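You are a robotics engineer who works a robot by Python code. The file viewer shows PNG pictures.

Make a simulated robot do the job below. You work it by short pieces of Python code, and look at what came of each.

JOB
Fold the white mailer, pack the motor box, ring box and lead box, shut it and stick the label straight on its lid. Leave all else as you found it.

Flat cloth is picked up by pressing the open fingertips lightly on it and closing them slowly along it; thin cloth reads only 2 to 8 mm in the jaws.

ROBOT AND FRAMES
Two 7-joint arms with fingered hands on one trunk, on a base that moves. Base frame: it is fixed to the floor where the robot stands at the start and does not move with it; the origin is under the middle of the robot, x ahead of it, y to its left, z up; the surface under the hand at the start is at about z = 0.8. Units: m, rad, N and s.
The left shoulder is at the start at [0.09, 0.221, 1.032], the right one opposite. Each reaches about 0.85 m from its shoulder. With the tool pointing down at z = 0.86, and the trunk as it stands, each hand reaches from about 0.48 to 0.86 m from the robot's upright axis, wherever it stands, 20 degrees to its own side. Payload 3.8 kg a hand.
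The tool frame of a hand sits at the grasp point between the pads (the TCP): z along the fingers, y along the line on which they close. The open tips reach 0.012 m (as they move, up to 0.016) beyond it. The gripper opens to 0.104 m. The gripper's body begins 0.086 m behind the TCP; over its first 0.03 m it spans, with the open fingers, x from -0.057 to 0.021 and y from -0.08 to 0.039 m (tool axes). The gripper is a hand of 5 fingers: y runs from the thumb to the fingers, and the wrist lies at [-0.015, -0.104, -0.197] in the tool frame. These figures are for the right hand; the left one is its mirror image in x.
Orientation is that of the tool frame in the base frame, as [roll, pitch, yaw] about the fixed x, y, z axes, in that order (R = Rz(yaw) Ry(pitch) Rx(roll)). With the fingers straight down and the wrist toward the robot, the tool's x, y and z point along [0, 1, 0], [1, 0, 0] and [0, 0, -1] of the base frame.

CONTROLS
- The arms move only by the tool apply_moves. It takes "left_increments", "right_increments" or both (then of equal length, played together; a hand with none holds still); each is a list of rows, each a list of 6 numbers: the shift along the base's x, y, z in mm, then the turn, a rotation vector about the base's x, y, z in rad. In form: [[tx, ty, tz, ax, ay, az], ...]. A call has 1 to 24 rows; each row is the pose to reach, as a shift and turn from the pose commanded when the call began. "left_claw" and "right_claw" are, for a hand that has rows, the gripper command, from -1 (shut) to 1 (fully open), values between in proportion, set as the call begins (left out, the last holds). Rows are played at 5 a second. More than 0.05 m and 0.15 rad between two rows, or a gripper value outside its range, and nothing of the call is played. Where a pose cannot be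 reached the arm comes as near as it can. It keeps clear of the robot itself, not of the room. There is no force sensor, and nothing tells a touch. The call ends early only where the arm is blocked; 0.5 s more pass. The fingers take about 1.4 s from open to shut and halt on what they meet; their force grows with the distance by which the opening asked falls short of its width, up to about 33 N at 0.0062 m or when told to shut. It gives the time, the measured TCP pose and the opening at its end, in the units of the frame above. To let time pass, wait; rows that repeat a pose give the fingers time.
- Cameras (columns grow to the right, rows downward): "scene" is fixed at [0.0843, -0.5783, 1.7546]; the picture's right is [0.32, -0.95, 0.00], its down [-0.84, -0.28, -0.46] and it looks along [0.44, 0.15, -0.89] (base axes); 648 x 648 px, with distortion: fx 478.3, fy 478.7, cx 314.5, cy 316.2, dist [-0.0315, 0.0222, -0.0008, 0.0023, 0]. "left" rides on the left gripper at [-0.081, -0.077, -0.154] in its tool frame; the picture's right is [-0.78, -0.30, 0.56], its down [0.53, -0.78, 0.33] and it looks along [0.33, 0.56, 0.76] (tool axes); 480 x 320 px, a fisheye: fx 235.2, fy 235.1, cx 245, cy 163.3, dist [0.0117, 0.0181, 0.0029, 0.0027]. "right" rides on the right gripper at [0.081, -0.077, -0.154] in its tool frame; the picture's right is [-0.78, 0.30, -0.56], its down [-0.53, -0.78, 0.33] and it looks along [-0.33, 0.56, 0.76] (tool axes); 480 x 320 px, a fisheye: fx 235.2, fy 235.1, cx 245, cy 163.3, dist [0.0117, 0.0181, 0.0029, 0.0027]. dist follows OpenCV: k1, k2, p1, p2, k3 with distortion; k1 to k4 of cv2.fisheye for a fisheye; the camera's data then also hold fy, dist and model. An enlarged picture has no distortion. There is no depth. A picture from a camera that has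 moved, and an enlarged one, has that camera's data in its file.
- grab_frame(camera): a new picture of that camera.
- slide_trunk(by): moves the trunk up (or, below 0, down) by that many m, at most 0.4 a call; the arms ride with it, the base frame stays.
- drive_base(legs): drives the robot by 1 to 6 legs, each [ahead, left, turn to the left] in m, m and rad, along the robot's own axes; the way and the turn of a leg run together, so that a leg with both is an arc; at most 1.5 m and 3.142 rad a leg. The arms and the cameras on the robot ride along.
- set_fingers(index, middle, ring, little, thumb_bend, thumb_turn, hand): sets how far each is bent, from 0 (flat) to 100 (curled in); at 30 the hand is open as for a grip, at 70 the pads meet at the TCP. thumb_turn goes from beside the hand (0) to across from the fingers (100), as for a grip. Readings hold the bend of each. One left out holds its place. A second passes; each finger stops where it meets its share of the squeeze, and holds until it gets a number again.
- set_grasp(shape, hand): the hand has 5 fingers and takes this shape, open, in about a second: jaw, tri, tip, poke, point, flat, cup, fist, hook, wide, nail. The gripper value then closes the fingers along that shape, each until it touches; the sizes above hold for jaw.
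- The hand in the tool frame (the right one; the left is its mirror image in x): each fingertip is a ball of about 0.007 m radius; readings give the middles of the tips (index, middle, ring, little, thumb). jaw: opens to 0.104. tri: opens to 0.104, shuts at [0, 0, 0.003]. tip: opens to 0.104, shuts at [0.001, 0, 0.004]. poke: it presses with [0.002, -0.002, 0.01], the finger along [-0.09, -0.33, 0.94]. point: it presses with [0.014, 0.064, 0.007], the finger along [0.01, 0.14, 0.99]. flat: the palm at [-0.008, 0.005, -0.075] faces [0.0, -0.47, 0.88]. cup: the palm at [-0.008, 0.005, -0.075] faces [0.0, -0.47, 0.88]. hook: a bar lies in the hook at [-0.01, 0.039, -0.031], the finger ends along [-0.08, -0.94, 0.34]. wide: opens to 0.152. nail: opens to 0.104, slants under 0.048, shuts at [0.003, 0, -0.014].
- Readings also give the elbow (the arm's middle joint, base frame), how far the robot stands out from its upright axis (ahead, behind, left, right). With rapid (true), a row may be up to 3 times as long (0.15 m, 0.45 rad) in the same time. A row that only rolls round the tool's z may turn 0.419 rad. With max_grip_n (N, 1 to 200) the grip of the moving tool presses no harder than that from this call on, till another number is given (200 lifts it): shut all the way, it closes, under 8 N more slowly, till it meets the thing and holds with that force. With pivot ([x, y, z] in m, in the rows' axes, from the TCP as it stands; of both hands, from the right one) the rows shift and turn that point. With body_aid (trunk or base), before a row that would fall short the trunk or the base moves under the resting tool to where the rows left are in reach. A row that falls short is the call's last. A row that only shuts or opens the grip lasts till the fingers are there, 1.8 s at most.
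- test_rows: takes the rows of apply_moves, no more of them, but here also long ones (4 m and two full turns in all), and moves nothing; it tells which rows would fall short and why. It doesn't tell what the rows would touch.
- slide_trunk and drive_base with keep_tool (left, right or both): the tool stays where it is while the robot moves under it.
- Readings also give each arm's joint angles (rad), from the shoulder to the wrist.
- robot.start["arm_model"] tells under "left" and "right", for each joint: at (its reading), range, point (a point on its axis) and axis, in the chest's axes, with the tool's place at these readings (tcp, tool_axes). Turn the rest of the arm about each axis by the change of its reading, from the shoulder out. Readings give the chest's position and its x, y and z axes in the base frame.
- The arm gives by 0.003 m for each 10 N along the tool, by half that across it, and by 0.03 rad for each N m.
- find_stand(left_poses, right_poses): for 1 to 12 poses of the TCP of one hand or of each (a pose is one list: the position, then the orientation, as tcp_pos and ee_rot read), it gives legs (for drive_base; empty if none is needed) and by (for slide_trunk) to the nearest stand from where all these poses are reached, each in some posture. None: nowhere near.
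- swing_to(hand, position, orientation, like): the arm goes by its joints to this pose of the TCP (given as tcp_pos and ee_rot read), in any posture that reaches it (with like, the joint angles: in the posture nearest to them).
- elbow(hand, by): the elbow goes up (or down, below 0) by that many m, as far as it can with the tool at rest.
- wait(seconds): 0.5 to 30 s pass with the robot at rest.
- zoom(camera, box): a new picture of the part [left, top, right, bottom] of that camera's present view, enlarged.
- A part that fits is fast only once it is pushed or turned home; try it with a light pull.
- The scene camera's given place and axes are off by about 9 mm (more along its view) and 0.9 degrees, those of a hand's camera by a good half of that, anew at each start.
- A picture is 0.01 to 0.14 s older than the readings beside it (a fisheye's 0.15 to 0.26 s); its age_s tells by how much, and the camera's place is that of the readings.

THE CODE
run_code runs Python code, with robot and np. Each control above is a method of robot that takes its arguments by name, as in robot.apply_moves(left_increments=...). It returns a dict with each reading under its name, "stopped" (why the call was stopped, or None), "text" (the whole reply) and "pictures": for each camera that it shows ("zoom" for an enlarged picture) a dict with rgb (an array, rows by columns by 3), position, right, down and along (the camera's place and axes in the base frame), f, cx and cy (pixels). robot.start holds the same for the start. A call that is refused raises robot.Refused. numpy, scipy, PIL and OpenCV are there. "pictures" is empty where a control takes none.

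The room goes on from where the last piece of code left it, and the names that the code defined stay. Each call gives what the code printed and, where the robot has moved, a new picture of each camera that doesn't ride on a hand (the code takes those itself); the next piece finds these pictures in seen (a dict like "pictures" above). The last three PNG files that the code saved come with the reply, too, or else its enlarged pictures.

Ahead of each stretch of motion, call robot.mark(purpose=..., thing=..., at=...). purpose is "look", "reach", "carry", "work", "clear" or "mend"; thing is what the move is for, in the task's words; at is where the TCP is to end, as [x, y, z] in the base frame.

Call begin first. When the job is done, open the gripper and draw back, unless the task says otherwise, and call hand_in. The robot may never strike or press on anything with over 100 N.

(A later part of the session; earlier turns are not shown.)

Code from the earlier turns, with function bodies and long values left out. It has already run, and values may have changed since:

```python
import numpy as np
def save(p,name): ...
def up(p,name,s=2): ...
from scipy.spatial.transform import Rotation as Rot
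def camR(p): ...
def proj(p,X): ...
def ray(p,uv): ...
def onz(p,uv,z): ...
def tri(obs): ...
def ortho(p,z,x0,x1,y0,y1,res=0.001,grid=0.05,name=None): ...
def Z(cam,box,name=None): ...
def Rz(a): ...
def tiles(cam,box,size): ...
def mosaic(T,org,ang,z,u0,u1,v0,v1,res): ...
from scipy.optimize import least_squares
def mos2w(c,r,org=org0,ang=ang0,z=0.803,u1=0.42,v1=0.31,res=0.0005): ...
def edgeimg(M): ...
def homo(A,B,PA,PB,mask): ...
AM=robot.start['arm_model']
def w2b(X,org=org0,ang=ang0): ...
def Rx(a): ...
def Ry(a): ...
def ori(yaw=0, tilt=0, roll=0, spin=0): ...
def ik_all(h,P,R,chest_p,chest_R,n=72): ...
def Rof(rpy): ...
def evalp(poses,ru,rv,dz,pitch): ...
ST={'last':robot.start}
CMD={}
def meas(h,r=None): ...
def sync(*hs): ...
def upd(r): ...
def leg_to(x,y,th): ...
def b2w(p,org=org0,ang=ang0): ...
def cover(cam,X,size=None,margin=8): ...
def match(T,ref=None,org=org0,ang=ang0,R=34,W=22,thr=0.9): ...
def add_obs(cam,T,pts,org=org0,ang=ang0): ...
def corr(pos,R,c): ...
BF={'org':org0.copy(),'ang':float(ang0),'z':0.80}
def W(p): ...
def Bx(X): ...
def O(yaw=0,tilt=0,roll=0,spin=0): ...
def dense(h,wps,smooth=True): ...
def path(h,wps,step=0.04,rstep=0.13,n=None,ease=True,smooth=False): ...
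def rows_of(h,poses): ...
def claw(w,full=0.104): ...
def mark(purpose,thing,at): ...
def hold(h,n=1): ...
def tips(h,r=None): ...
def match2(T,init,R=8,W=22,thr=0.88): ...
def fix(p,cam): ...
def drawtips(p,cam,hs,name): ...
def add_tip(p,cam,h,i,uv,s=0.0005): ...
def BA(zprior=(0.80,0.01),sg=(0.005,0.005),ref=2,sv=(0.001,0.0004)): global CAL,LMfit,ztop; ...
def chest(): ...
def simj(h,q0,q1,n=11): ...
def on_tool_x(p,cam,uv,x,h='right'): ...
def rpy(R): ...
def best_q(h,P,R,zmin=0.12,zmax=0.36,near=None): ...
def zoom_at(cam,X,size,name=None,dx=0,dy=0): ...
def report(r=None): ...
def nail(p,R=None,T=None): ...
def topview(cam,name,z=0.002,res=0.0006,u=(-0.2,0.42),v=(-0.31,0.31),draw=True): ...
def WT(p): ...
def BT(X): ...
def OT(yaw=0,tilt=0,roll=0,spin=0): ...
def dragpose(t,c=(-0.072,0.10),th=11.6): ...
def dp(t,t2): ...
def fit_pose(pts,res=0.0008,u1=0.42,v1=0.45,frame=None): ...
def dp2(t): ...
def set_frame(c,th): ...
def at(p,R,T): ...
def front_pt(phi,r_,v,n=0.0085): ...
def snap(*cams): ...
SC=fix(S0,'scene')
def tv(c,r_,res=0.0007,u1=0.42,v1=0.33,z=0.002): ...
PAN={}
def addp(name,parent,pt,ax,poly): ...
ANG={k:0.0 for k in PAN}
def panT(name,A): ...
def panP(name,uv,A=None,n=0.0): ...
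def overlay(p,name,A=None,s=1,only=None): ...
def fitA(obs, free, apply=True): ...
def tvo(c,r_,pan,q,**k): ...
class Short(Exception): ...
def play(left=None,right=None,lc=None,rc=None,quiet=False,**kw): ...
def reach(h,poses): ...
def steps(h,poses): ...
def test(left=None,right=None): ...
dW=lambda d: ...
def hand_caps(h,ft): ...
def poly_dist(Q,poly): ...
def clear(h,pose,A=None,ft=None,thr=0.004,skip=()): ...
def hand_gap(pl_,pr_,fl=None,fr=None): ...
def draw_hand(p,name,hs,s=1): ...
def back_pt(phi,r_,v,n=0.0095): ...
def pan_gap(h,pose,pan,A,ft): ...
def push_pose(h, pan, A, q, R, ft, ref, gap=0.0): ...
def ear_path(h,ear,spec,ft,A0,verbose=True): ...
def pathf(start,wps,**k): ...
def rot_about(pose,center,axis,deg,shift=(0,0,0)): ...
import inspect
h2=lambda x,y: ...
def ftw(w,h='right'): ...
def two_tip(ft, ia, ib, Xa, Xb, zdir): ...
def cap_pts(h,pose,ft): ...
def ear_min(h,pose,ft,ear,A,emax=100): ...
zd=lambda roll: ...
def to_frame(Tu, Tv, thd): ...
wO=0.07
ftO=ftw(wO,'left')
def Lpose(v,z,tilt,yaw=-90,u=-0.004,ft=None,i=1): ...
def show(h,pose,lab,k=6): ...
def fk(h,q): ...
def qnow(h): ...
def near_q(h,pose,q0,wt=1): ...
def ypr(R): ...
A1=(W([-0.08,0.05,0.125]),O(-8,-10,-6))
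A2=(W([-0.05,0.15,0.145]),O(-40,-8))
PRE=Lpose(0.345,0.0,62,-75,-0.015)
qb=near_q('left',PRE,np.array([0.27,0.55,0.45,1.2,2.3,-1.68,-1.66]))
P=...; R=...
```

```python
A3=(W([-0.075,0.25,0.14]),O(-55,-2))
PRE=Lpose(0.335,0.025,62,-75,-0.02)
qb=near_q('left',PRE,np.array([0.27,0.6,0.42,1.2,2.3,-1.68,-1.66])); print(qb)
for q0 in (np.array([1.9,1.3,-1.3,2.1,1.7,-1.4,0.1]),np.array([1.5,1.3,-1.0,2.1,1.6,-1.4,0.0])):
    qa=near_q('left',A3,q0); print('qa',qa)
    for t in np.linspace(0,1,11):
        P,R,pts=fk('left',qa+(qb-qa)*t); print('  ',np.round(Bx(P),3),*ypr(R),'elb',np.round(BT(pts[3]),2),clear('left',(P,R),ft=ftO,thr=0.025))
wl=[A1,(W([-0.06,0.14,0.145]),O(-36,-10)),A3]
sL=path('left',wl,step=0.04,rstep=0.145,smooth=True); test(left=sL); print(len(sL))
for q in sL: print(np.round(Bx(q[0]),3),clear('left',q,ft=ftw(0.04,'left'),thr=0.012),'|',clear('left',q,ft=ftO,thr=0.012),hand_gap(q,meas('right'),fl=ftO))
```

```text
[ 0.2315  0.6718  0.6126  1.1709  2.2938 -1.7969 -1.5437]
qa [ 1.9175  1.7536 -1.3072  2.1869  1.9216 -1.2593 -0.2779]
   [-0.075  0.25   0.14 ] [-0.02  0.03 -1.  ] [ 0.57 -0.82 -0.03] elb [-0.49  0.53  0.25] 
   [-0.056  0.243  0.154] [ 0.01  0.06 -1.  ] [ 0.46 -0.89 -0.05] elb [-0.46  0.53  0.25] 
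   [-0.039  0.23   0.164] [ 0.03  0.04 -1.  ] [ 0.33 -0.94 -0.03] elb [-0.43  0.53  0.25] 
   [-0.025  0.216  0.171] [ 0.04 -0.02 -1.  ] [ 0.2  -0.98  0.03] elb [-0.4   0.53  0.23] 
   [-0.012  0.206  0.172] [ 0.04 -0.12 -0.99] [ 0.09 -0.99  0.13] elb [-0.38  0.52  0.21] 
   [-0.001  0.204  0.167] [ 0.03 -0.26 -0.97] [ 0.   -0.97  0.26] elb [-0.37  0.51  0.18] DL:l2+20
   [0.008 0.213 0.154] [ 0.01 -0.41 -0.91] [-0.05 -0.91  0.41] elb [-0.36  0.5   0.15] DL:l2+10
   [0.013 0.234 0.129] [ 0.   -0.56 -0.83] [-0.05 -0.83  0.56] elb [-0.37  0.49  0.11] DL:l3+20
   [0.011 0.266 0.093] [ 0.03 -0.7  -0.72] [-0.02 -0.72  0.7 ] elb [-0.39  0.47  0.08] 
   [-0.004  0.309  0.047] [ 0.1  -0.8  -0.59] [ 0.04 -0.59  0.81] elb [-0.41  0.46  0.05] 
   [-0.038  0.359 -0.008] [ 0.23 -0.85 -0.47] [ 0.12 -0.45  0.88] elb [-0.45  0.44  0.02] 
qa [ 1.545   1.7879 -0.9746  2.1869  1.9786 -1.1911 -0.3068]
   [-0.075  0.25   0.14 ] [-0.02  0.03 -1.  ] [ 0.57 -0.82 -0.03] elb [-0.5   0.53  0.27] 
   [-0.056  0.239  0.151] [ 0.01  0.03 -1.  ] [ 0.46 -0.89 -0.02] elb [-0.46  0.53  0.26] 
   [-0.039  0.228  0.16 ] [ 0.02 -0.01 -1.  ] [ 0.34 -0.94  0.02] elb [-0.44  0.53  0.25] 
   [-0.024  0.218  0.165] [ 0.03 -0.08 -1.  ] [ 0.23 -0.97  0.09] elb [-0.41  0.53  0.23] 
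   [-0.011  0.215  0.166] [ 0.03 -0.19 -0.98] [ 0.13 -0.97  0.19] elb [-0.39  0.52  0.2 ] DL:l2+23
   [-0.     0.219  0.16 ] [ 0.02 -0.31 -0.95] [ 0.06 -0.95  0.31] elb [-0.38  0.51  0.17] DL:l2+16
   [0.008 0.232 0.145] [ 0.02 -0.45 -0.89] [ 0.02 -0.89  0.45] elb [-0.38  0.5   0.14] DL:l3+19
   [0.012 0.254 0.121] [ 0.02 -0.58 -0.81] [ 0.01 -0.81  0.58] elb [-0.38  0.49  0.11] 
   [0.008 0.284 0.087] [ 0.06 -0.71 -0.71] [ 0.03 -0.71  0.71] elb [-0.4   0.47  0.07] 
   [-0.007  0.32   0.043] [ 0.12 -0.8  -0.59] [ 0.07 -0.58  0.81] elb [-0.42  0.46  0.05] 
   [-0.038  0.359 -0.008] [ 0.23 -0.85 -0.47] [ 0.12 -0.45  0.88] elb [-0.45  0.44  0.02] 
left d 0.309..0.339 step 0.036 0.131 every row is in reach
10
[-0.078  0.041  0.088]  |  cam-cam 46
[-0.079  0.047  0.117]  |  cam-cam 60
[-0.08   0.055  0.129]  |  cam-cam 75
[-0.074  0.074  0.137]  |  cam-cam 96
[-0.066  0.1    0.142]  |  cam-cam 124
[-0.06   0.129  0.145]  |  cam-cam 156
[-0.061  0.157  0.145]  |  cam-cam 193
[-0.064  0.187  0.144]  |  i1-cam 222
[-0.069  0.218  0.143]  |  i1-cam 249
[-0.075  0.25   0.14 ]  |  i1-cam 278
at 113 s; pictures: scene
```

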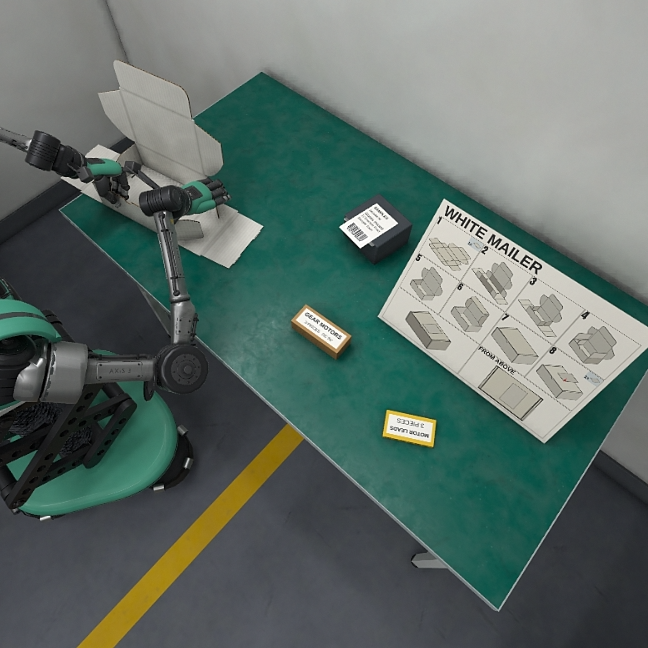

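```python
for uv in ((0,248),(40,222),(78,196),(140,143)):
    d=ray(SC,[uv])[0]; X=SC['position']+d*(-SC['position'][2]/d[2]); print(uv,BT(X))
P,R,pts=fk('left',qb); print(BT(pts),BT(P+R@np.array([-0.081,-0.077,-0.154])))
```

```text
(0, 248) [-0.4263  1.1571 -0.7982]
(40, 222) [-0.2186  1.1601 -0.7982]
(78, 196) [-0.005   1.1703 -0.7982]
(140, 143) [ 0.4177  1.2528 -0.7982]
[[-0.4642  0.1723  0.2404]
 [-0.4643  0.2413  0.2404]
 [-0.4674  0.2958  0.1719]
 [-0.4502  0.4364  0.0215]
 [-0.3817  0.5172 -0.0043]
 [-0.2138  0.6639 -0.0063]
 [-0.1882  0.6161  0.0022]] [-0.2744  0.5737 -0.0025]
at 113 s; pictures: none, as the robot has not moved
```

```python
mark('reach','white mailer: left side panel',PRE[0])
r=play(left=[CMD['left']]*2+sL,lc=claw(wO),max_grip_n=200)
print(qnow('left'),tips('right'))
ps=snap('right','left'); zs=zoom_at('scene',[0,0.03,0.06],162,'z.png')
```

```text
left tcp [-0.0732  0.249   0.1426] err mm [ 1.8 -1.   2.6] rot [-0.003  0.003 -0.003] w 0.071 q [ 1.72  1.76 -1.12  2.18  1.96 -1.23 -0.3 ] elb [-0.38  0.51  0.26]
right tcp [-0.0053 -0.1294  0.0508] err mm [-0.2  0.2  0.1] rot [-0.003 -0.     0.003] w 0.1516 q [ 1.12  0.53 -0.75  1.93  0.76 -1.44  0.96] elb [-0.34 -0.38  0.08]
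[ 1.719  1.763 -1.122  2.178  1.958 -1.232 -0.295] [[ 0.0768 -0.1397  0.0664]
 [ 0.0749 -0.1548  0.0584]
 [ 0.0734 -0.1706  0.0552]
 [ 0.0651 -0.1951  0.069 ]
 [-0.0888 -0.1237  0.0664]]
at 118 s; pictures: scene, r.png, l.png, z.png
```

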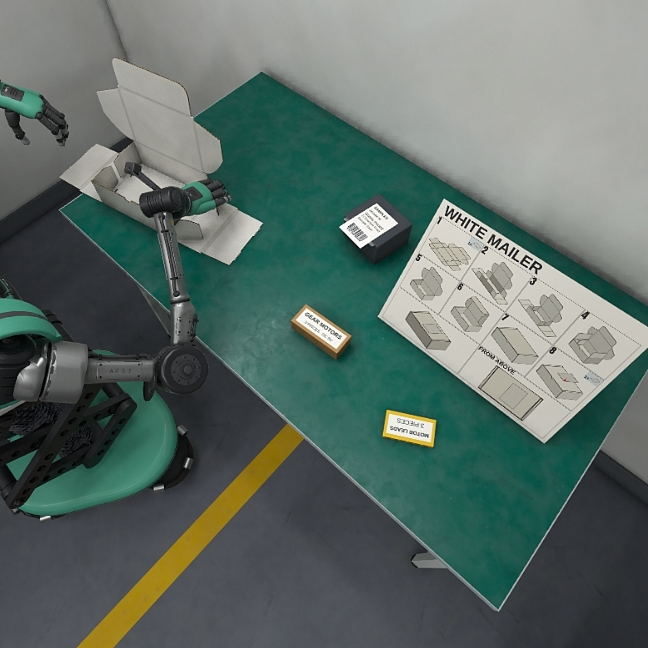

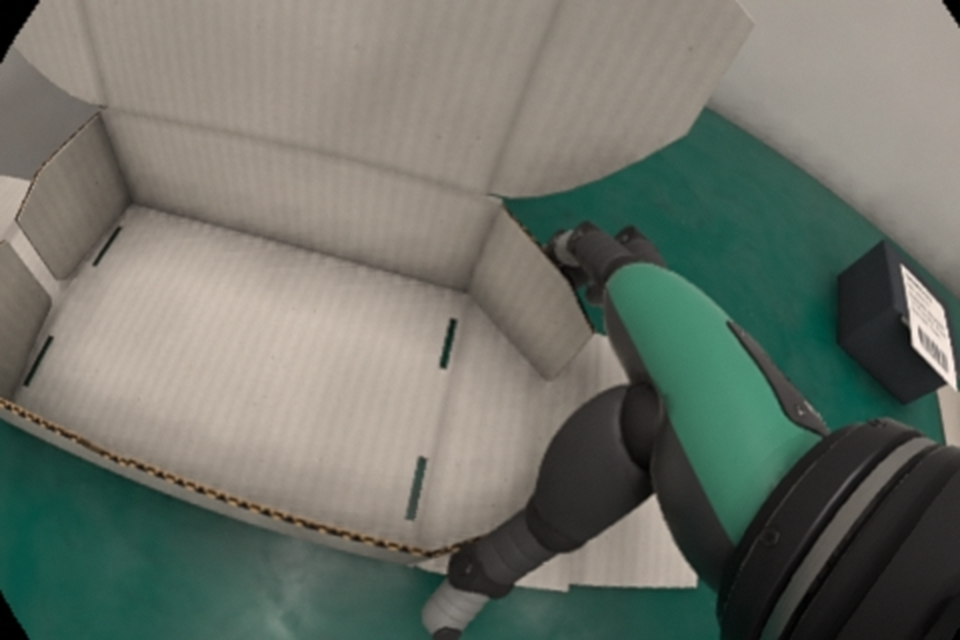

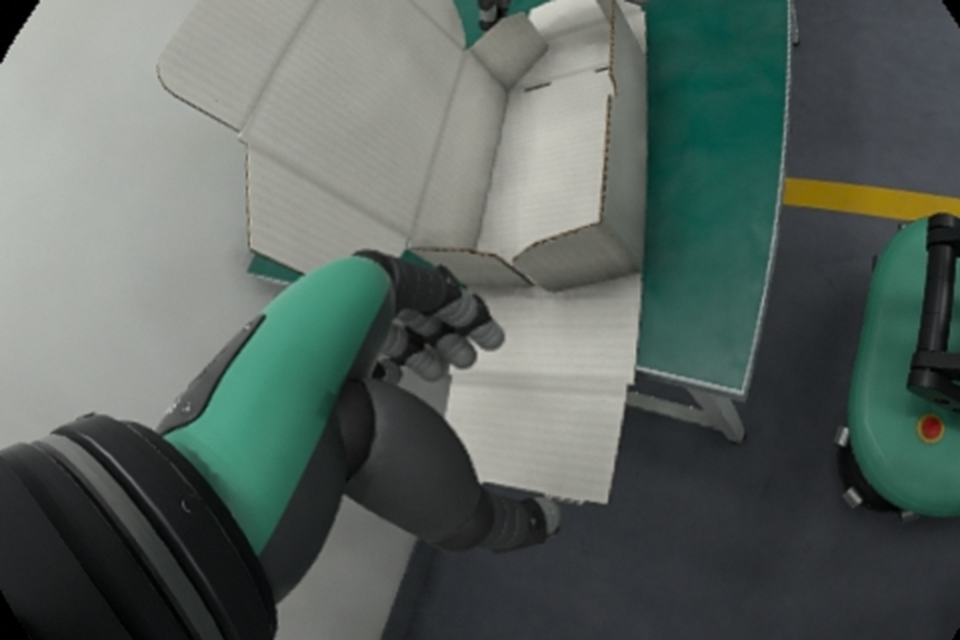

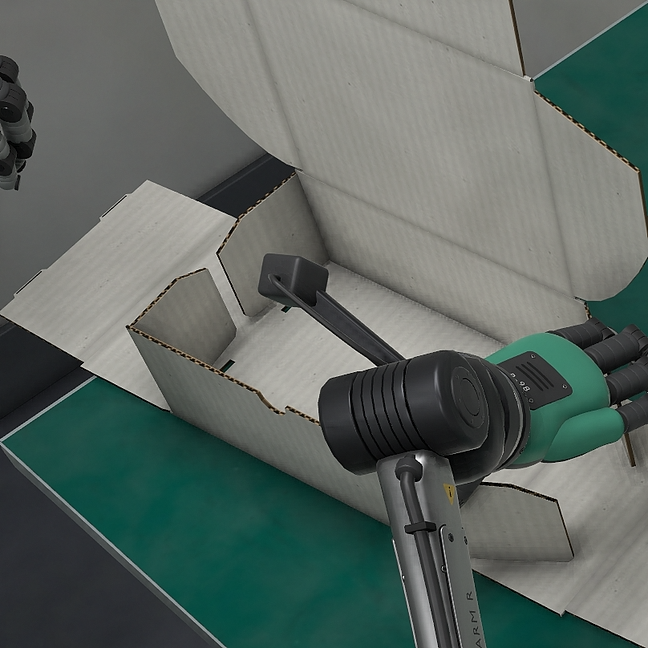

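```python
pl,pr=ps['left'],ps['right']
obs=[(zs,(297,171),'B',(0.1578,0.119)),(zs,(147,180),'IL',(0.074,0.284)),(zs,(128,328),'F',(-0.1578,0.119)),(zs,(557,500),'FR',(-0.1397,-0.194)),(zs,(562,615),'OR',(-0.081,-0.201)),(zs,(206,269),'FL',(-0.1397,0.194)),(zs,(218,253),'BL',(0.1397,0.194)),(zs,(82,366),'OL',(-0.081,0.201)),
(pr,h2(448,343),'base',(0.042,-0.115)),(pr,h2(416,488),'base',(-0.042,-0.115)),(pr,h2(107,246),'base',(0.042,0.115)),(pr,h2(38,361),'base',(-0.042,0.115)),(pr,h2(501,198),'B',(0.1578,-0.119)),(pr,h2(594,333),'BR',(0.1397,-0.194)),(pr,h2(429,556),'F',(-0.1578,-0.119)),
(pl,h2(608,502),'IL',(-0.074,0.284)),(pl,h2(601,224),'F',(-0.1578,0.119)),(pl,h2(411,249),'B',(0.1578,0.119)),(pl,h2(249,250),'DL',(0.2825,0.1797)),(pl,h2(243,139),'lid',(0.314,0.111)),(zs,(531,79),'lid',(0.314,-0.111)),(zs,(639,171),'DR',(0.2825,-0.1797)),(zs,(177,57),'DL',(0.2265,0.1797)),(pr,h2(16,46),'DL',(0.2265,0.1797))]
fitA(obs,['du','dv','th','F','B','BR','FR','lid','DR','BL','FL','DL'])
overlay(zs,'z.png'); overlay(pl,'l.png',s=2)
print(tips('right')); ft=ST['last']['right_fingertips']
print(ear_min('right',meas('right'),ft,'BR',ANG),ear_min('right',meas('right'),ft,'FR',ANG))
for q in ((0.2265,0.1797),(0.19,0.157),(0.172,0.139),(0.2825,0.1797)): print(panP('DL',q,ANG))
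z1=zoom_at('left',[0.05,0.15,0.11],160,'z1.png')
```

```text
{'du': 3.7, 'dv': 5.4, 'th': 1.4, 'F': 92.3, 'B': 86.4, 'BR': 43.3, 'FR': 29.9, 'lid': 0.1, 'DR': -1.6, 'BL': 84.6, 'FL': 81.2, 'DL': 11.8} res mm [ 2.5  0.2  1.7  0.   1.7  0.1  1.2  1.6  3.   2.7  2.5  2.3  4.4  1.3  4.2  2.5  1.4  2.6  1.9  2.3  2.1  0.4  0.8 31.7]
frame in T [-0.001   0.1247  0.0007] 14.489389444822445
[[ 0.0696 -0.1468  0.0664]
 [ 0.0673 -0.1619  0.0584]
 [ 0.0655 -0.1777  0.0552]
 [ 0.0565 -0.2019  0.069 ]
 [-0.0956 -0.1268  0.0664]]
BR e=45 i3 rho 0.035 h 0.074 off -0.008 FR e=-13 t2 rho 0.018 h 0.084 off -0.006
[0.075  0.1782 0.1481]
[0.0774 0.156  0.1114]
[0.08   0.1384 0.0932]
[0.0784 0.1782 0.204 ]
at 118 s; pictures: z.png, l.png, z1.png
```

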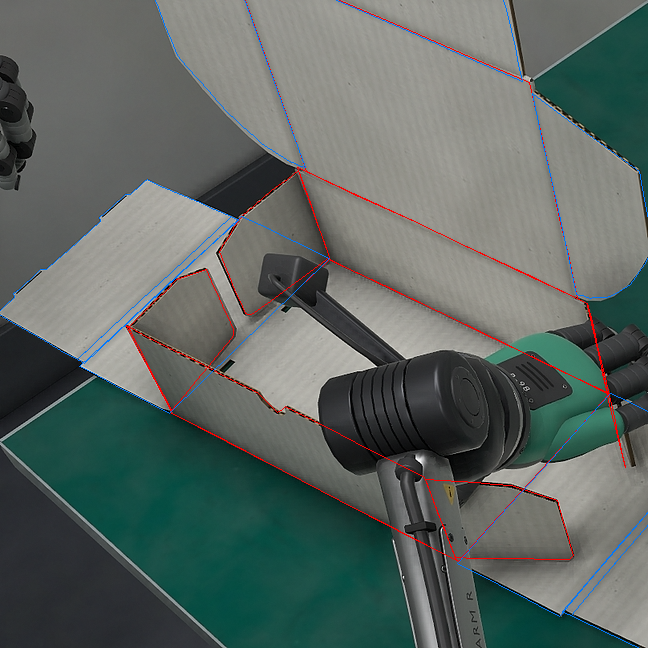

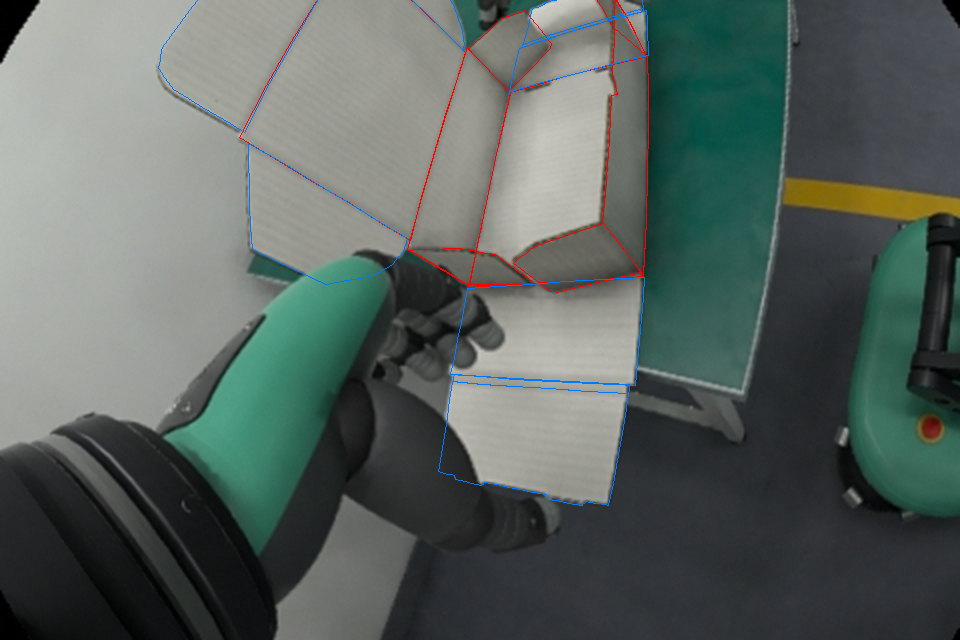

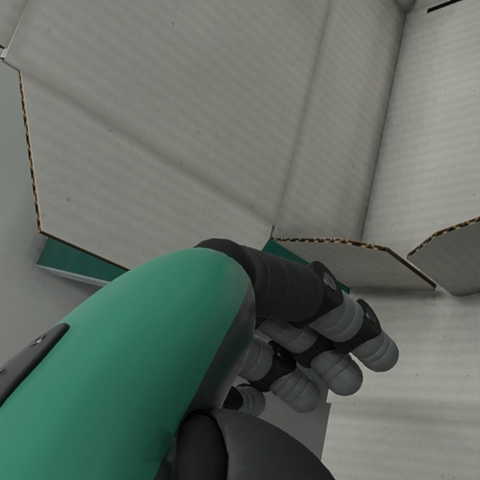

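```python
fitA(obs[:-1],['du','dv','th','F','B','BR','FR','lid','DR','BL','FL','DL'])
for q in ((0.2265,0.1797),(0.19,0.157),(0.172,0.139),(0.2825,0.1797)): print(panP('DL',q,ANG))
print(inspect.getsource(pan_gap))
for p1,p2 in ((30,40),(40,60),(45,75),(50,85),(57,70),(57,90),(65,90),(75,85),(85,85),(90,90)):
    A=dict(ANG,OL=p1,SL=p2/2,IL=p2/2); print(p1,p2,np.round(panP('IL',(0.074,0.284),A),3),pan_gap('IL','DL',A),pan_gap('IL','lid',A),pan_gap('IL','BL',A),pan_gap('IL','FL',A),pan_gap('OL','DL',A))
```

```text
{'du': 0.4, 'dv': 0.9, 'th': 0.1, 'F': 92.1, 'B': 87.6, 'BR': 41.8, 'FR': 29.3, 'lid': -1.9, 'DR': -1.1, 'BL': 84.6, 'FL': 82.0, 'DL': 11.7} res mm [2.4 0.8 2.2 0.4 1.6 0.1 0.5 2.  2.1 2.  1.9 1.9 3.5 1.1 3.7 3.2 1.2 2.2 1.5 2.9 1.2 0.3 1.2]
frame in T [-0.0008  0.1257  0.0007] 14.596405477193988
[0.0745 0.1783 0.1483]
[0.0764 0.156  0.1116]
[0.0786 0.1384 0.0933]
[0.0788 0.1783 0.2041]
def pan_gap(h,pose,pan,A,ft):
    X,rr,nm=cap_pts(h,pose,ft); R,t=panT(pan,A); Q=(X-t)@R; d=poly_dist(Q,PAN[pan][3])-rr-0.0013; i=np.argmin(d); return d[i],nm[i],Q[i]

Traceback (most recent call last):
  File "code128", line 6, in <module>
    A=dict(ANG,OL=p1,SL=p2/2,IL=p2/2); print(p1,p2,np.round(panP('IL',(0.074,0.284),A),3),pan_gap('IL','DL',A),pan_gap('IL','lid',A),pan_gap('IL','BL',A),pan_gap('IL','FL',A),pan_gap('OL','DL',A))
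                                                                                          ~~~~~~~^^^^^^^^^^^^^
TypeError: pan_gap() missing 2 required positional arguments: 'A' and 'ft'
at 118 s; pictures: none, as the robot has not moved
```

```python
def outline(k,A,n=14):
    poly=PAN[k][3]; R,t=panT(k,A); X=poly@R.T+t; X=np.vstack([X,X[:1]])
    return np.vstack([np.linspace(X[i],X[i+1],max(2,int(np.linalg.norm(X[i+1]-X[i])/0.0015))) for i in range(len(X)-1)])
def pp_gap(a,b,A):
    R,t=panT(b,A); d1=poly_dist((outline(a,A)-t)@R,PAN[b][3]).min(); R,t=panT(a,A); d2=poly_dist((outline(b,A)-t)@R,PAN[a][3]).min(); return round(min(d1,d2)*1000,1)
for p1,p2 in ((30,40),(30,75),(40,60),(45,75),(50,85),(57,45),(57,60),(57,70),(57,90),(65,90),(75,85),(85,85),(90,90)):
    A=dict(ANG,OL=p1,SL=p2/2,IL=p2/2); print(p1,p2,np.round(panP('IL',(0.074,0.284),A),3),[pp_gap('IL',k,A) for k in ('DL','lid','BL','FL')],pp_gap('OL','DL',A))
```

```text
30 40 [0.074 0.22  0.118] [np.float64(51.7), np.float64(89.5), np.float64(68.4), np.float64(65.0)] 71.3
30 75 [0.074 0.172 0.121] [np.float64(9.2), np.float64(62.7), np.float64(59.3), np.float64(58.1)] 71.3
40 60 [0.074 0.171 0.134] [np.float64(1.5), np.float64(61.3), np.float64(56.6), np.float64(54.3)] 59.5
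45 75 [0.074 0.14  0.13 ] [np.float64(1.8), np.float64(31.5), np.float64(41.5), np.float64(41.5)] 53.0
50 85 [0.074 0.117 0.123] [np.float64(2.7), np.float64(14.1), np.float64(29.3), np.float64(30.5)] 46.0
57 45 [0.074 0.149 0.149] [np.float64(0.8), np.float64(41.2), np.float64(41.0), np.float64(39.3)] 36.3
57 60 [0.074 0.13  0.143] [np.float64(1.6), np.float64(23.4), np.float64(36.3), np.float64(36.0)] 36.3
57 70 [0.074 0.118 0.136] [np.float64(2.1), np.float64(15.2), np.float64(31.8), np.float64(32.3)] 36.3
57 90 [0.074 0.098 0.116] [np.float64(3.3), np.float64(10.8), np.float64(20.4), np.float64(21.8)] 36.3
65 90 [0.074 0.083 0.112] [np.float64(3.7), np.float64(9.5), np.float64(15.6), np.float64(16.3)] 25.7
75 85 [0.074 0.066 0.11 ] [np.float64(3.7), np.float64(8.5), np.float64(12.8), np.float64(13.1)] 14.8
85 85 [0.074 0.048 0.099] [np.float64(4.0), np.float64(7.5), np.float64(9.3), np.float64(9.2)] 6.0
90 90 [0.074 0.039 0.085] [np.float64(5.4), np.float64(7.0), np.float64(8.7), np.float64(8.4)] 2.9
at 118 s; pictures: none, as the robot has not moved
```

```python
ftO=np.array(ST['last']['left_fingertips']); print(ftO)
def side_A(s,p1,p2,A0=None): 
    return dict(A0 or ANG,**{'O'+s:p1,'S'+s:min(p2/2,90),'I'+s:p2-min(p2/2,90)})
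def roll_pose(h,p1,p2,l,tilt,yaw,ft,u=-0.004,roll=0):
    s='L' if h=='left' else 'R'; sg=1 if h=='left' else -1; A=side_A(s,p1,p2)
    R,t=panT('I'+s,A); X=R@np.array([u,sg*(0.207+l),0.001-0.0085])+t; n=-R[:,2]
    pose=at(X,O(sg*yaw,tilt,roll),ft[1])
    for _ in range(4):
        Xc,rr,nm=cap_pts(h,pose,ft); sel=np.array([k[0] in 'imrl' for k in nm]); Q=(Xc[sel]-t)@R; d=poly_dist(Q,PAN['I'+s][3])-rr[sel]-0.0013
        i=np.argmin(d); pose=(pose[0]-dW(n)*d[i],pose[1])
    return pose,A,f"{np.array(nm)[sel][i]} l={abs(Q[i][1])-0.207:.3f}"
def thumb_gap(h,pose,A,ft,k):
    Xc,rr,nm=cap_pts(h,pose,ft); sel=np.array([n[0]=='t' for n in nm]); R,t=panT(k,A); Q=(Xc[sel]-t)@R; d=poly_dist(Q,PAN[k][3])-rr[sel]-0.0013; i=np.argmin(d)
    return f"{k}:{np.array(nm)[sel][i]} {d[i]*1000:+.0f} s={abs(Q[i][1])-0.121:.3f}"
STT=[(0,0,0.056,72,-76),(14,8,0.060,72,-77),(24,24,0.062,72,-79),(32,42,0.062,73,-82),(38,55,0.062,73,-85),(45,70,0.061,72,-88),(55,80,0.06,66,-90),(72,85,0.058,52,-90),(88,90,0.056,34,-90)]
RP=[]
for p1,p2,l,tilt,yaw in STT:
    pose,A,info=roll_pose('left',p1,p2,l,tilt,yaw,ftO); RP.append(pose)
    T=Bx(ftO@pose[1].T+pose[0])
    print(p1,p2,info,'tip',np.round(T[1,1:],3),'thumb',np.round(T[4,1:],3),thumb_gap('left',pose,A,ftO,'OL'),'|',clear('left',pose,A,ftO,0.012,skip=('IL','OL')),'d %.3f'%reach('left',[pose])[0])
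```

```text
[[-0.0052  0.0416  0.0042]
 [ 0.0112  0.0421  0.0039]
 [ 0.0279  0.0419  0.    ]
 [ 0.0426  0.044  -0.013 ]
 [ 0.0004 -0.0422  0.0024]]
0 0 m2 l=0.081 tip [ 0.263 -0.035] thumb [ 0.287 -0.115] OL:t3 +135 s=0.166 |  d 0.569
14 8 m2 l=0.078 tip [0.27  0.021] thumb [ 0.294 -0.059] OL:t3 +114 s=0.153 |  d 0.543
24 24 m2 l=0.082 tip [0.253 0.072] thumb [ 0.278 -0.007] OL:t3 +84 s=0.140 |  d 0.514
32 42 i3 l=0.061 tip [0.22  0.105] thumb [0.244 0.025] OL:t3 +49 s=0.117 |  d 0.495
38 55 i3 l=0.062 tip [0.193 0.118] thumb [0.219 0.038] OL:t3 +27 s=0.100 |  d 0.488
45 70 i3 l=0.061 tip [0.161 0.123] thumb [0.188 0.043] OL:t3 +8 s=0.078 | SL:t3+9 d 0.484
55 80 i3 l=0.060 tip [0.13  0.122] thumb [0.166 0.045] OL:t3 +2 s=0.062 | SL:t3+8 d 0.474
72 85 i3 l=0.058 tip [0.093 0.114] thumb [0.146 0.048] OL:t3 +0 s=0.053 | FL:t3+9 SL:t2+10 d 0.448
88 90 i3 l=0.056 tip [0.064 0.096] thumb [0.134 0.051] OL:t3 +2 s=0.050 | FL:t3-2 d 0.427
at 118 s; pictures: none, as the robot has not moved
```

```python
PRE=Lpose(0.33,0.015,64,-75,-0.02,ft=ftO)
qb=near_q('left',PRE,np.array([0.3,0.6,0.45,1.2,2.25,-1.75,-1.55])); qa=qnow('left'); print(qb,reach('left',[PRE]))
for t in np.linspace(0,1,11):
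    P,R,pts=fk('left',qa+(qb-qa)*t); c=clear('left',(P,R),ft=ftO,thr=0.025)
    if c: print('  ',np.round(t,1),np.round(Bx(P),3),c)
```

```text
[ 0.2337  0.5933  0.6613  1.1777  2.2465 -1.8117 -1.5561] [0.5488]
   0.6 [0.014 0.209 0.153] DL:l2+15
   0.7 [0.019 0.232 0.126] DL:l3+21
at 118 s; pictures: none, as the robot has not moved
```

```python
mark('reach','white mailer: left side panel',RP[0][0])
r=upd(robot.swing_to(hand='left',position=[float(x) for x in PRE[0]],orientation=rpy(PRE[1]),like=[float(x) for x in qb]))
CMD['left']=PRE; report(r); sync('left')
ent=Lpose(0.295,-0.031,71,-76,-0.006,ft=ftO)
s01=Lpose(0.268,-0.018,72,-76,ft=ftO)
s1=path('left',[ent,s01,RP[1],RP[2],RP[3]],step=0.022,smooth=True); print(len(s1)); test(left=s1)
test(left=path('left',[ent,s01]+RP[1:],step=0.03,smooth=True))
for q in s1[:6]: print(np.round(Bx(ftO[1]@q[1].T+q[0]),3),clear('left',q,ft=ftO,thr=0.01))
ps=snap('left')
```

```text
left tcp [-0.0369  0.3478 -0.0208] err mm [-0.4 -0.5  0.3] rot [-0.002 -0.005  0.   ] w 0.071 q [ 0.19  0.65  0.6   1.19  2.34 -1.76 -1.59] elb [-0.37  0.41  0.01]
right tcp [-0.0128 -0.1353  0.0511] err mm [-0.1  0.2  0.4] rot [-0.002 -0.004  0.003] w 0.1512 q [ 1.13  0.53 -0.75  1.94  0.76 -1.45  0.96] elb [-0.36 -0.38  0.08]
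13
left d 0.494..0.576 step 0.023 0.032 every row is in reach
left d 0.427..0.577 step 0.031 0.109 every row is in reach
[-0.016  0.323 -0.005] 
[-0.012  0.315 -0.02 ] 
[-0.008  0.305 -0.029] 
[-0.006  0.292 -0.031] IL:m2+10
[-0.004  0.271 -0.023] IL:m2-8
[-0.004  0.268 -0.008] IL:i3-8
at 121 s; pictures: scene, l.png
```

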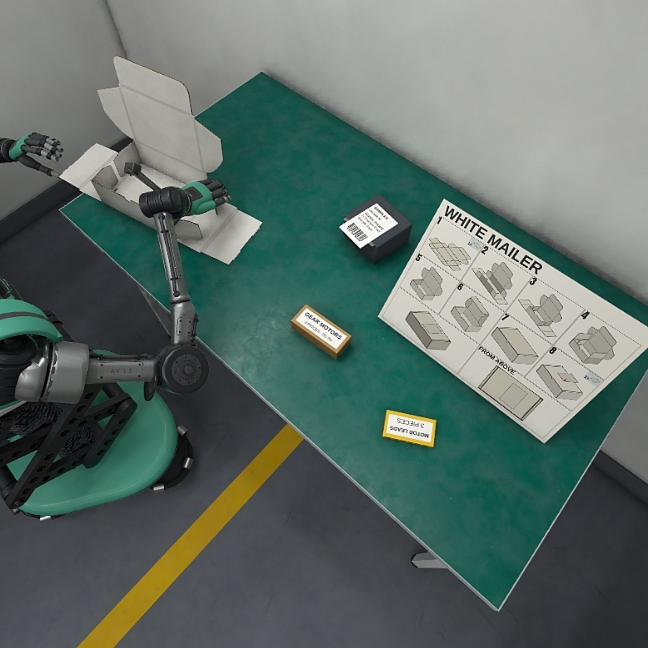

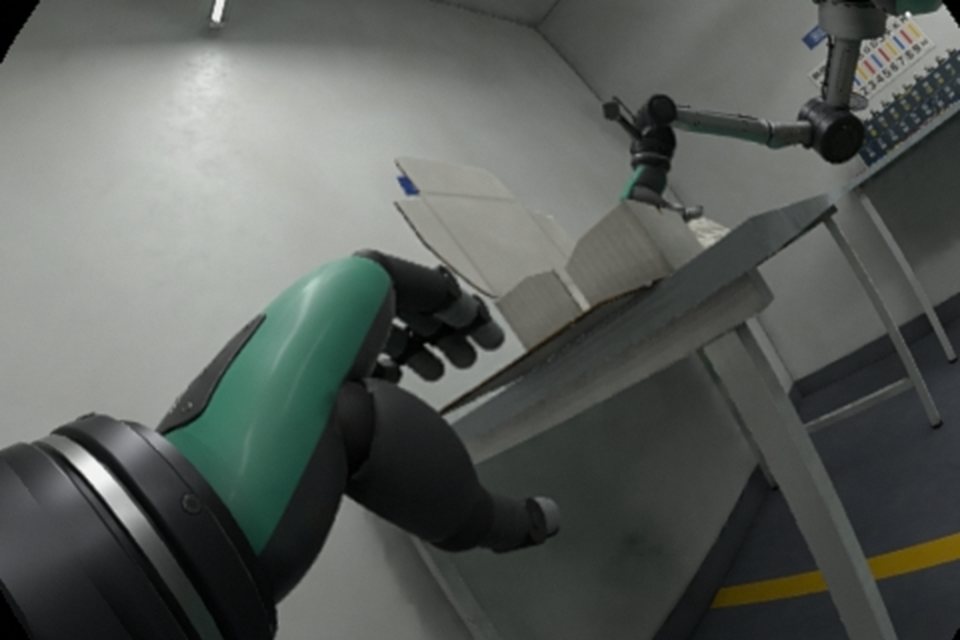

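```python
mark('work','white mailer: left side up',RP[3][0])
r=play(left=s1)
print(tips('left'),tips('right'))
ps=snap('left','right'); zs=zoom_at('scene',[0,0.08,0.06],162,'z.png')
```

```text
left tcp [-0.0144  0.2353  0.0657] err mm [ 2.9  1.  -0.1] rot [-0.002  0.006  0.002] w 0.0717 q [ 0.3   0.51  0.49  1.49  2.37 -1.58 -1.37] elb [-0.35  0.37 -0.01]
right tcp [-0.0129 -0.1356  0.0508] err mm [-0.2 -0.   0.1] rot [-0.002 -0.002  0.003] w 0.1516 q [ 1.12  0.53 -0.75  1.93  0.76 -1.45  0.96] elb [-0.36 -0.38  0.08]
[[-0.0179  0.2191  0.1041]
 [-0.0003  0.2214  0.106 ]
 [ 0.0151  0.2272  0.1056]
 [ 0.0281  0.2409  0.1113]
 [-0.0157  0.2452  0.0246]] [[ 0.0684 -0.1475  0.065 ]
 [ 0.0666 -0.1631  0.0585]
 [ 0.0646 -0.1789  0.0553]
 [ 0.0556 -0.2031  0.069 ]
 [-0.0968 -0.1282  0.067 ]]
at 124 s; pictures: scene, l.png, r.png, z.png
```

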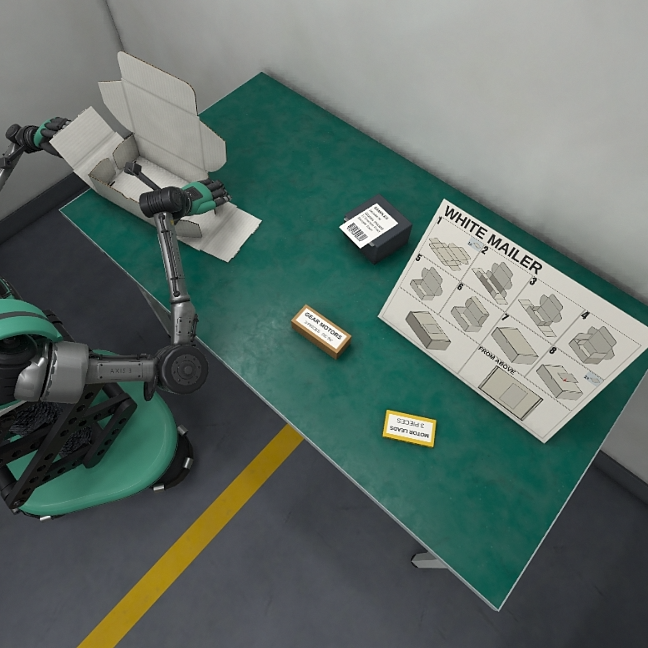

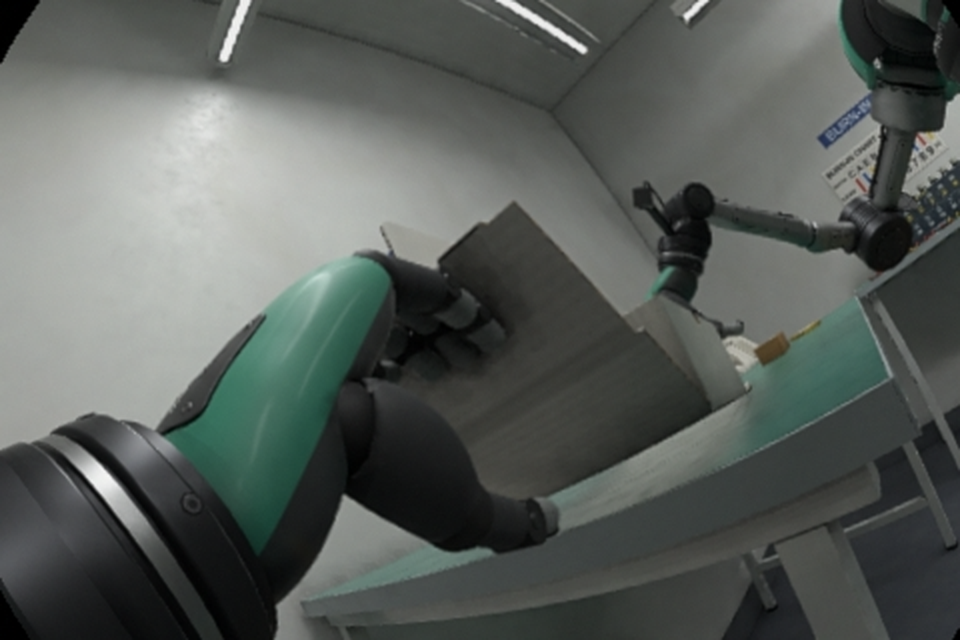

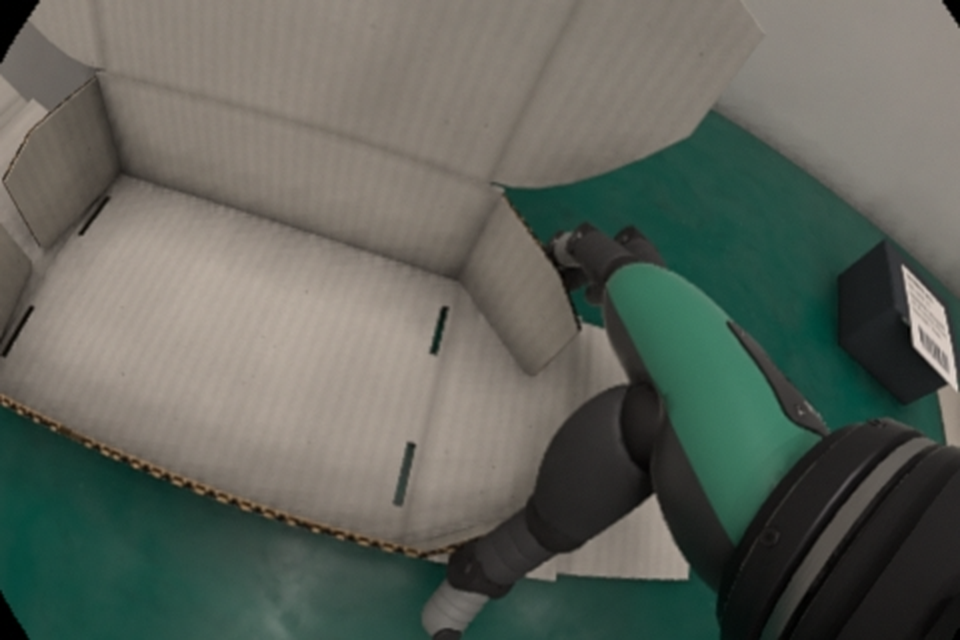

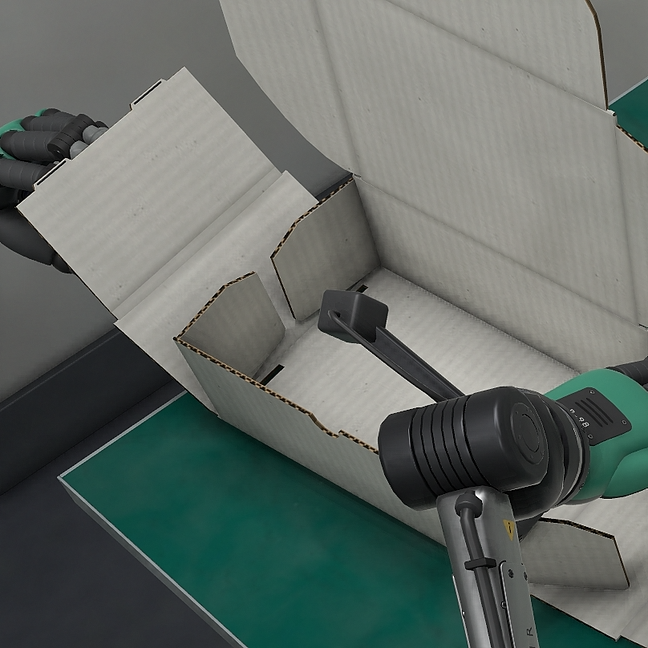

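```python
pl,pr=ps['left'],ps['right']
obs=[(zs,(353,175),'B',(0.1578,0.119)),(zs,(184,67),'IL',(0.074,0.284)),(zs,(17,206),'IL',(-0.074,0.284)),(zs,(176,340),'F',(-0.1578,0.119)),(zs,(615,537),'FR',(-0.1397,-0.194)),(zs,(255,273),'FL',(-0.1397,0.194)),(zs,(272,258),'BL',(0.1397,0.194)),(zs,(115,324),'OL',(-0.081,0.201)),(zs,(286,171),'OL',(0.081,0.201)),(zs,(218,417),'base',(-0.081,0.12)),
(pr,h2(439,330),'base',(0.042,-0.115)),(pr,h2(404,473),'base',(-0.042,-0.115)),(pr,h2(94,215),'base',(0.042,0.115)),(pr,h2(17,331),'base',(-0.042,0.115)),(pr,h2(503,189),'B',(0.1578,-0.119)),(pr,h2(580,328),'BR',(0.1397,-0.194)),(pr,h2(421,556),'F',(-0.1578,-0.119)),(pr,h2(98,71),'B',(0.1578,0.119)),
(pl,h2(514,201),'IL',(-0.074,0.284)),(pl,h2(646,331),'OL',(-0.081,0.201)),(pl,h2(713,409),'base',(-0.081,0.12)),(zs,(612,113),'lid',(0.314,-0.111)),(zs,(237,58),'DL',(0.2265,0.1797)),(pr,h2(764,35),'DR',(0.2825,-0.1797))]
ANG.update(OL=35,SL=12,IL=12)
def fit2(obs,free,tie=None):
    A=dict(ANG)
    def f(x):
        A.update(zip(free,x))
        if tie:
            for a,b in tie: A[a]=A[b]
        res=[]
        for p,uv,pan,q in obs:
            X=W(panP(pan,q,A)); d=ray(p,[uv])[0]; y=X-p['position']; res+=list((y-d*(y@d))*1000)
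        return np.array(res)
    s=least_squares(f,[ANG.get(k,0) for k in free],loss='soft_l1',f_scale=3); f(s.x)
    print({k:round(float(A[k]),1) for k in free},'res mm',np.linalg.norm(s.fun.reshape(-1,3),axis=1).round(1)); return A
A=fit2(obs,['du','dv','th','rx','dz','F','B','BR','FR','lid','BL','FL','DL','OL','IL'],tie=[('SL','IL')])
overlay(zs,'z.png',A=A); overlay(pr,'r.png',A=A,s=2)
for k,q in (('IL',(0.074,0.284)),('OL',(0,0.2)),('base',(0,0.12)),('base',(0,-0.12)),('DL',(0.2265,0.1797)),('DL',(0.19,0.157))): print(k,panP(k,q,A))
```

```text
{'du': 6.7, 'dv': 8.0, 'th': -0.3, 'rx': 4.3, 'dz': 9.0, 'F': 87.5, 'B': 87.0, 'BR': 44.9, 'FR': 28.1, 'lid': -1.9, 'BL': 84.8, 'FL': 84.3, 'DL': 13.0, 'OL': 36.0, 'IL': 9.2} res mm [0.9 1.5 1.2 2.7 2.1 0.4 0.1 2.  1.4 0.8 0.7 1.1 2.6 3.  1.5 0.4 3.4 1.6 0.9 1.  3.5 0.9 1.2 1.2]
IL [0.082  0.2331 0.1413]
OL [0.0078 0.1888 0.0703]
base [0.0074 0.1276 0.0191]
base [ 0.006  -0.1117  0.0009]
DL [0.0822 0.1737 0.1705]
DL [0.084  0.1545 0.1321]
at 124 s; pictures: z.png, r.png
```

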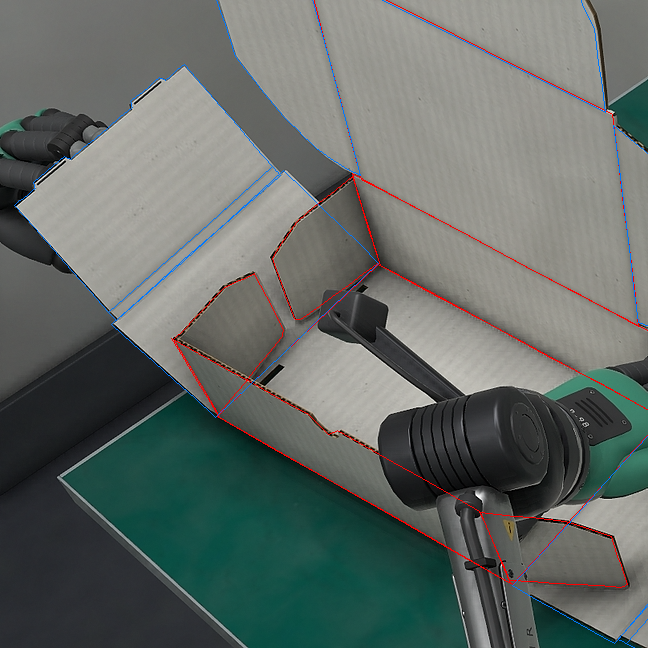

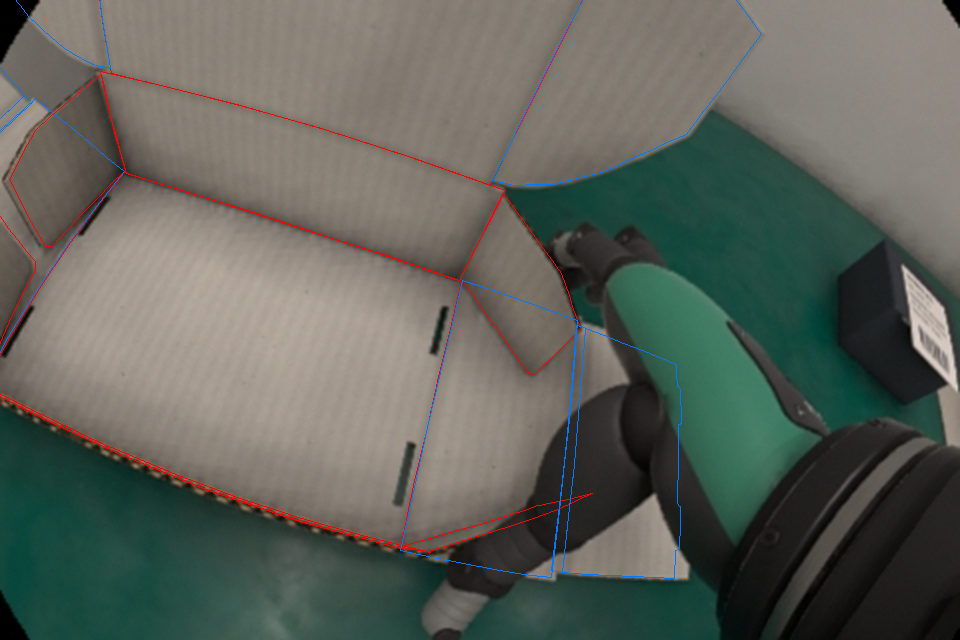

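```python
print(ST['last']['right_bend'])
mark('work','white mailer: ease the back wall so the dust flap clears',CMD['right'][0])
r=upd(robot.set_fingers(index=11,middle=13,ring=9,hand='right')); print(r['right_bend'],tips('right'))
ps=snap('left','right'); zs=zoom_at('scene',[0,0.08,0.06],162,'z.png')
```

```text
[14.0, 16.0, 13.0, 0.0, 0.0, 100.0]
[10.0, 13.0, 8.0, 0.0, 0.0, 100.0] [[ 0.0739 -0.1473  0.0675]
 [ 0.0716 -0.1609  0.0509]
 [ 0.0685 -0.1824  0.0519]
 [ 0.0556 -0.2031  0.0687]
 [-0.0969 -0.1279  0.0657]]
at 127 s; pictures: scene, l.png, r.png, z.png
```

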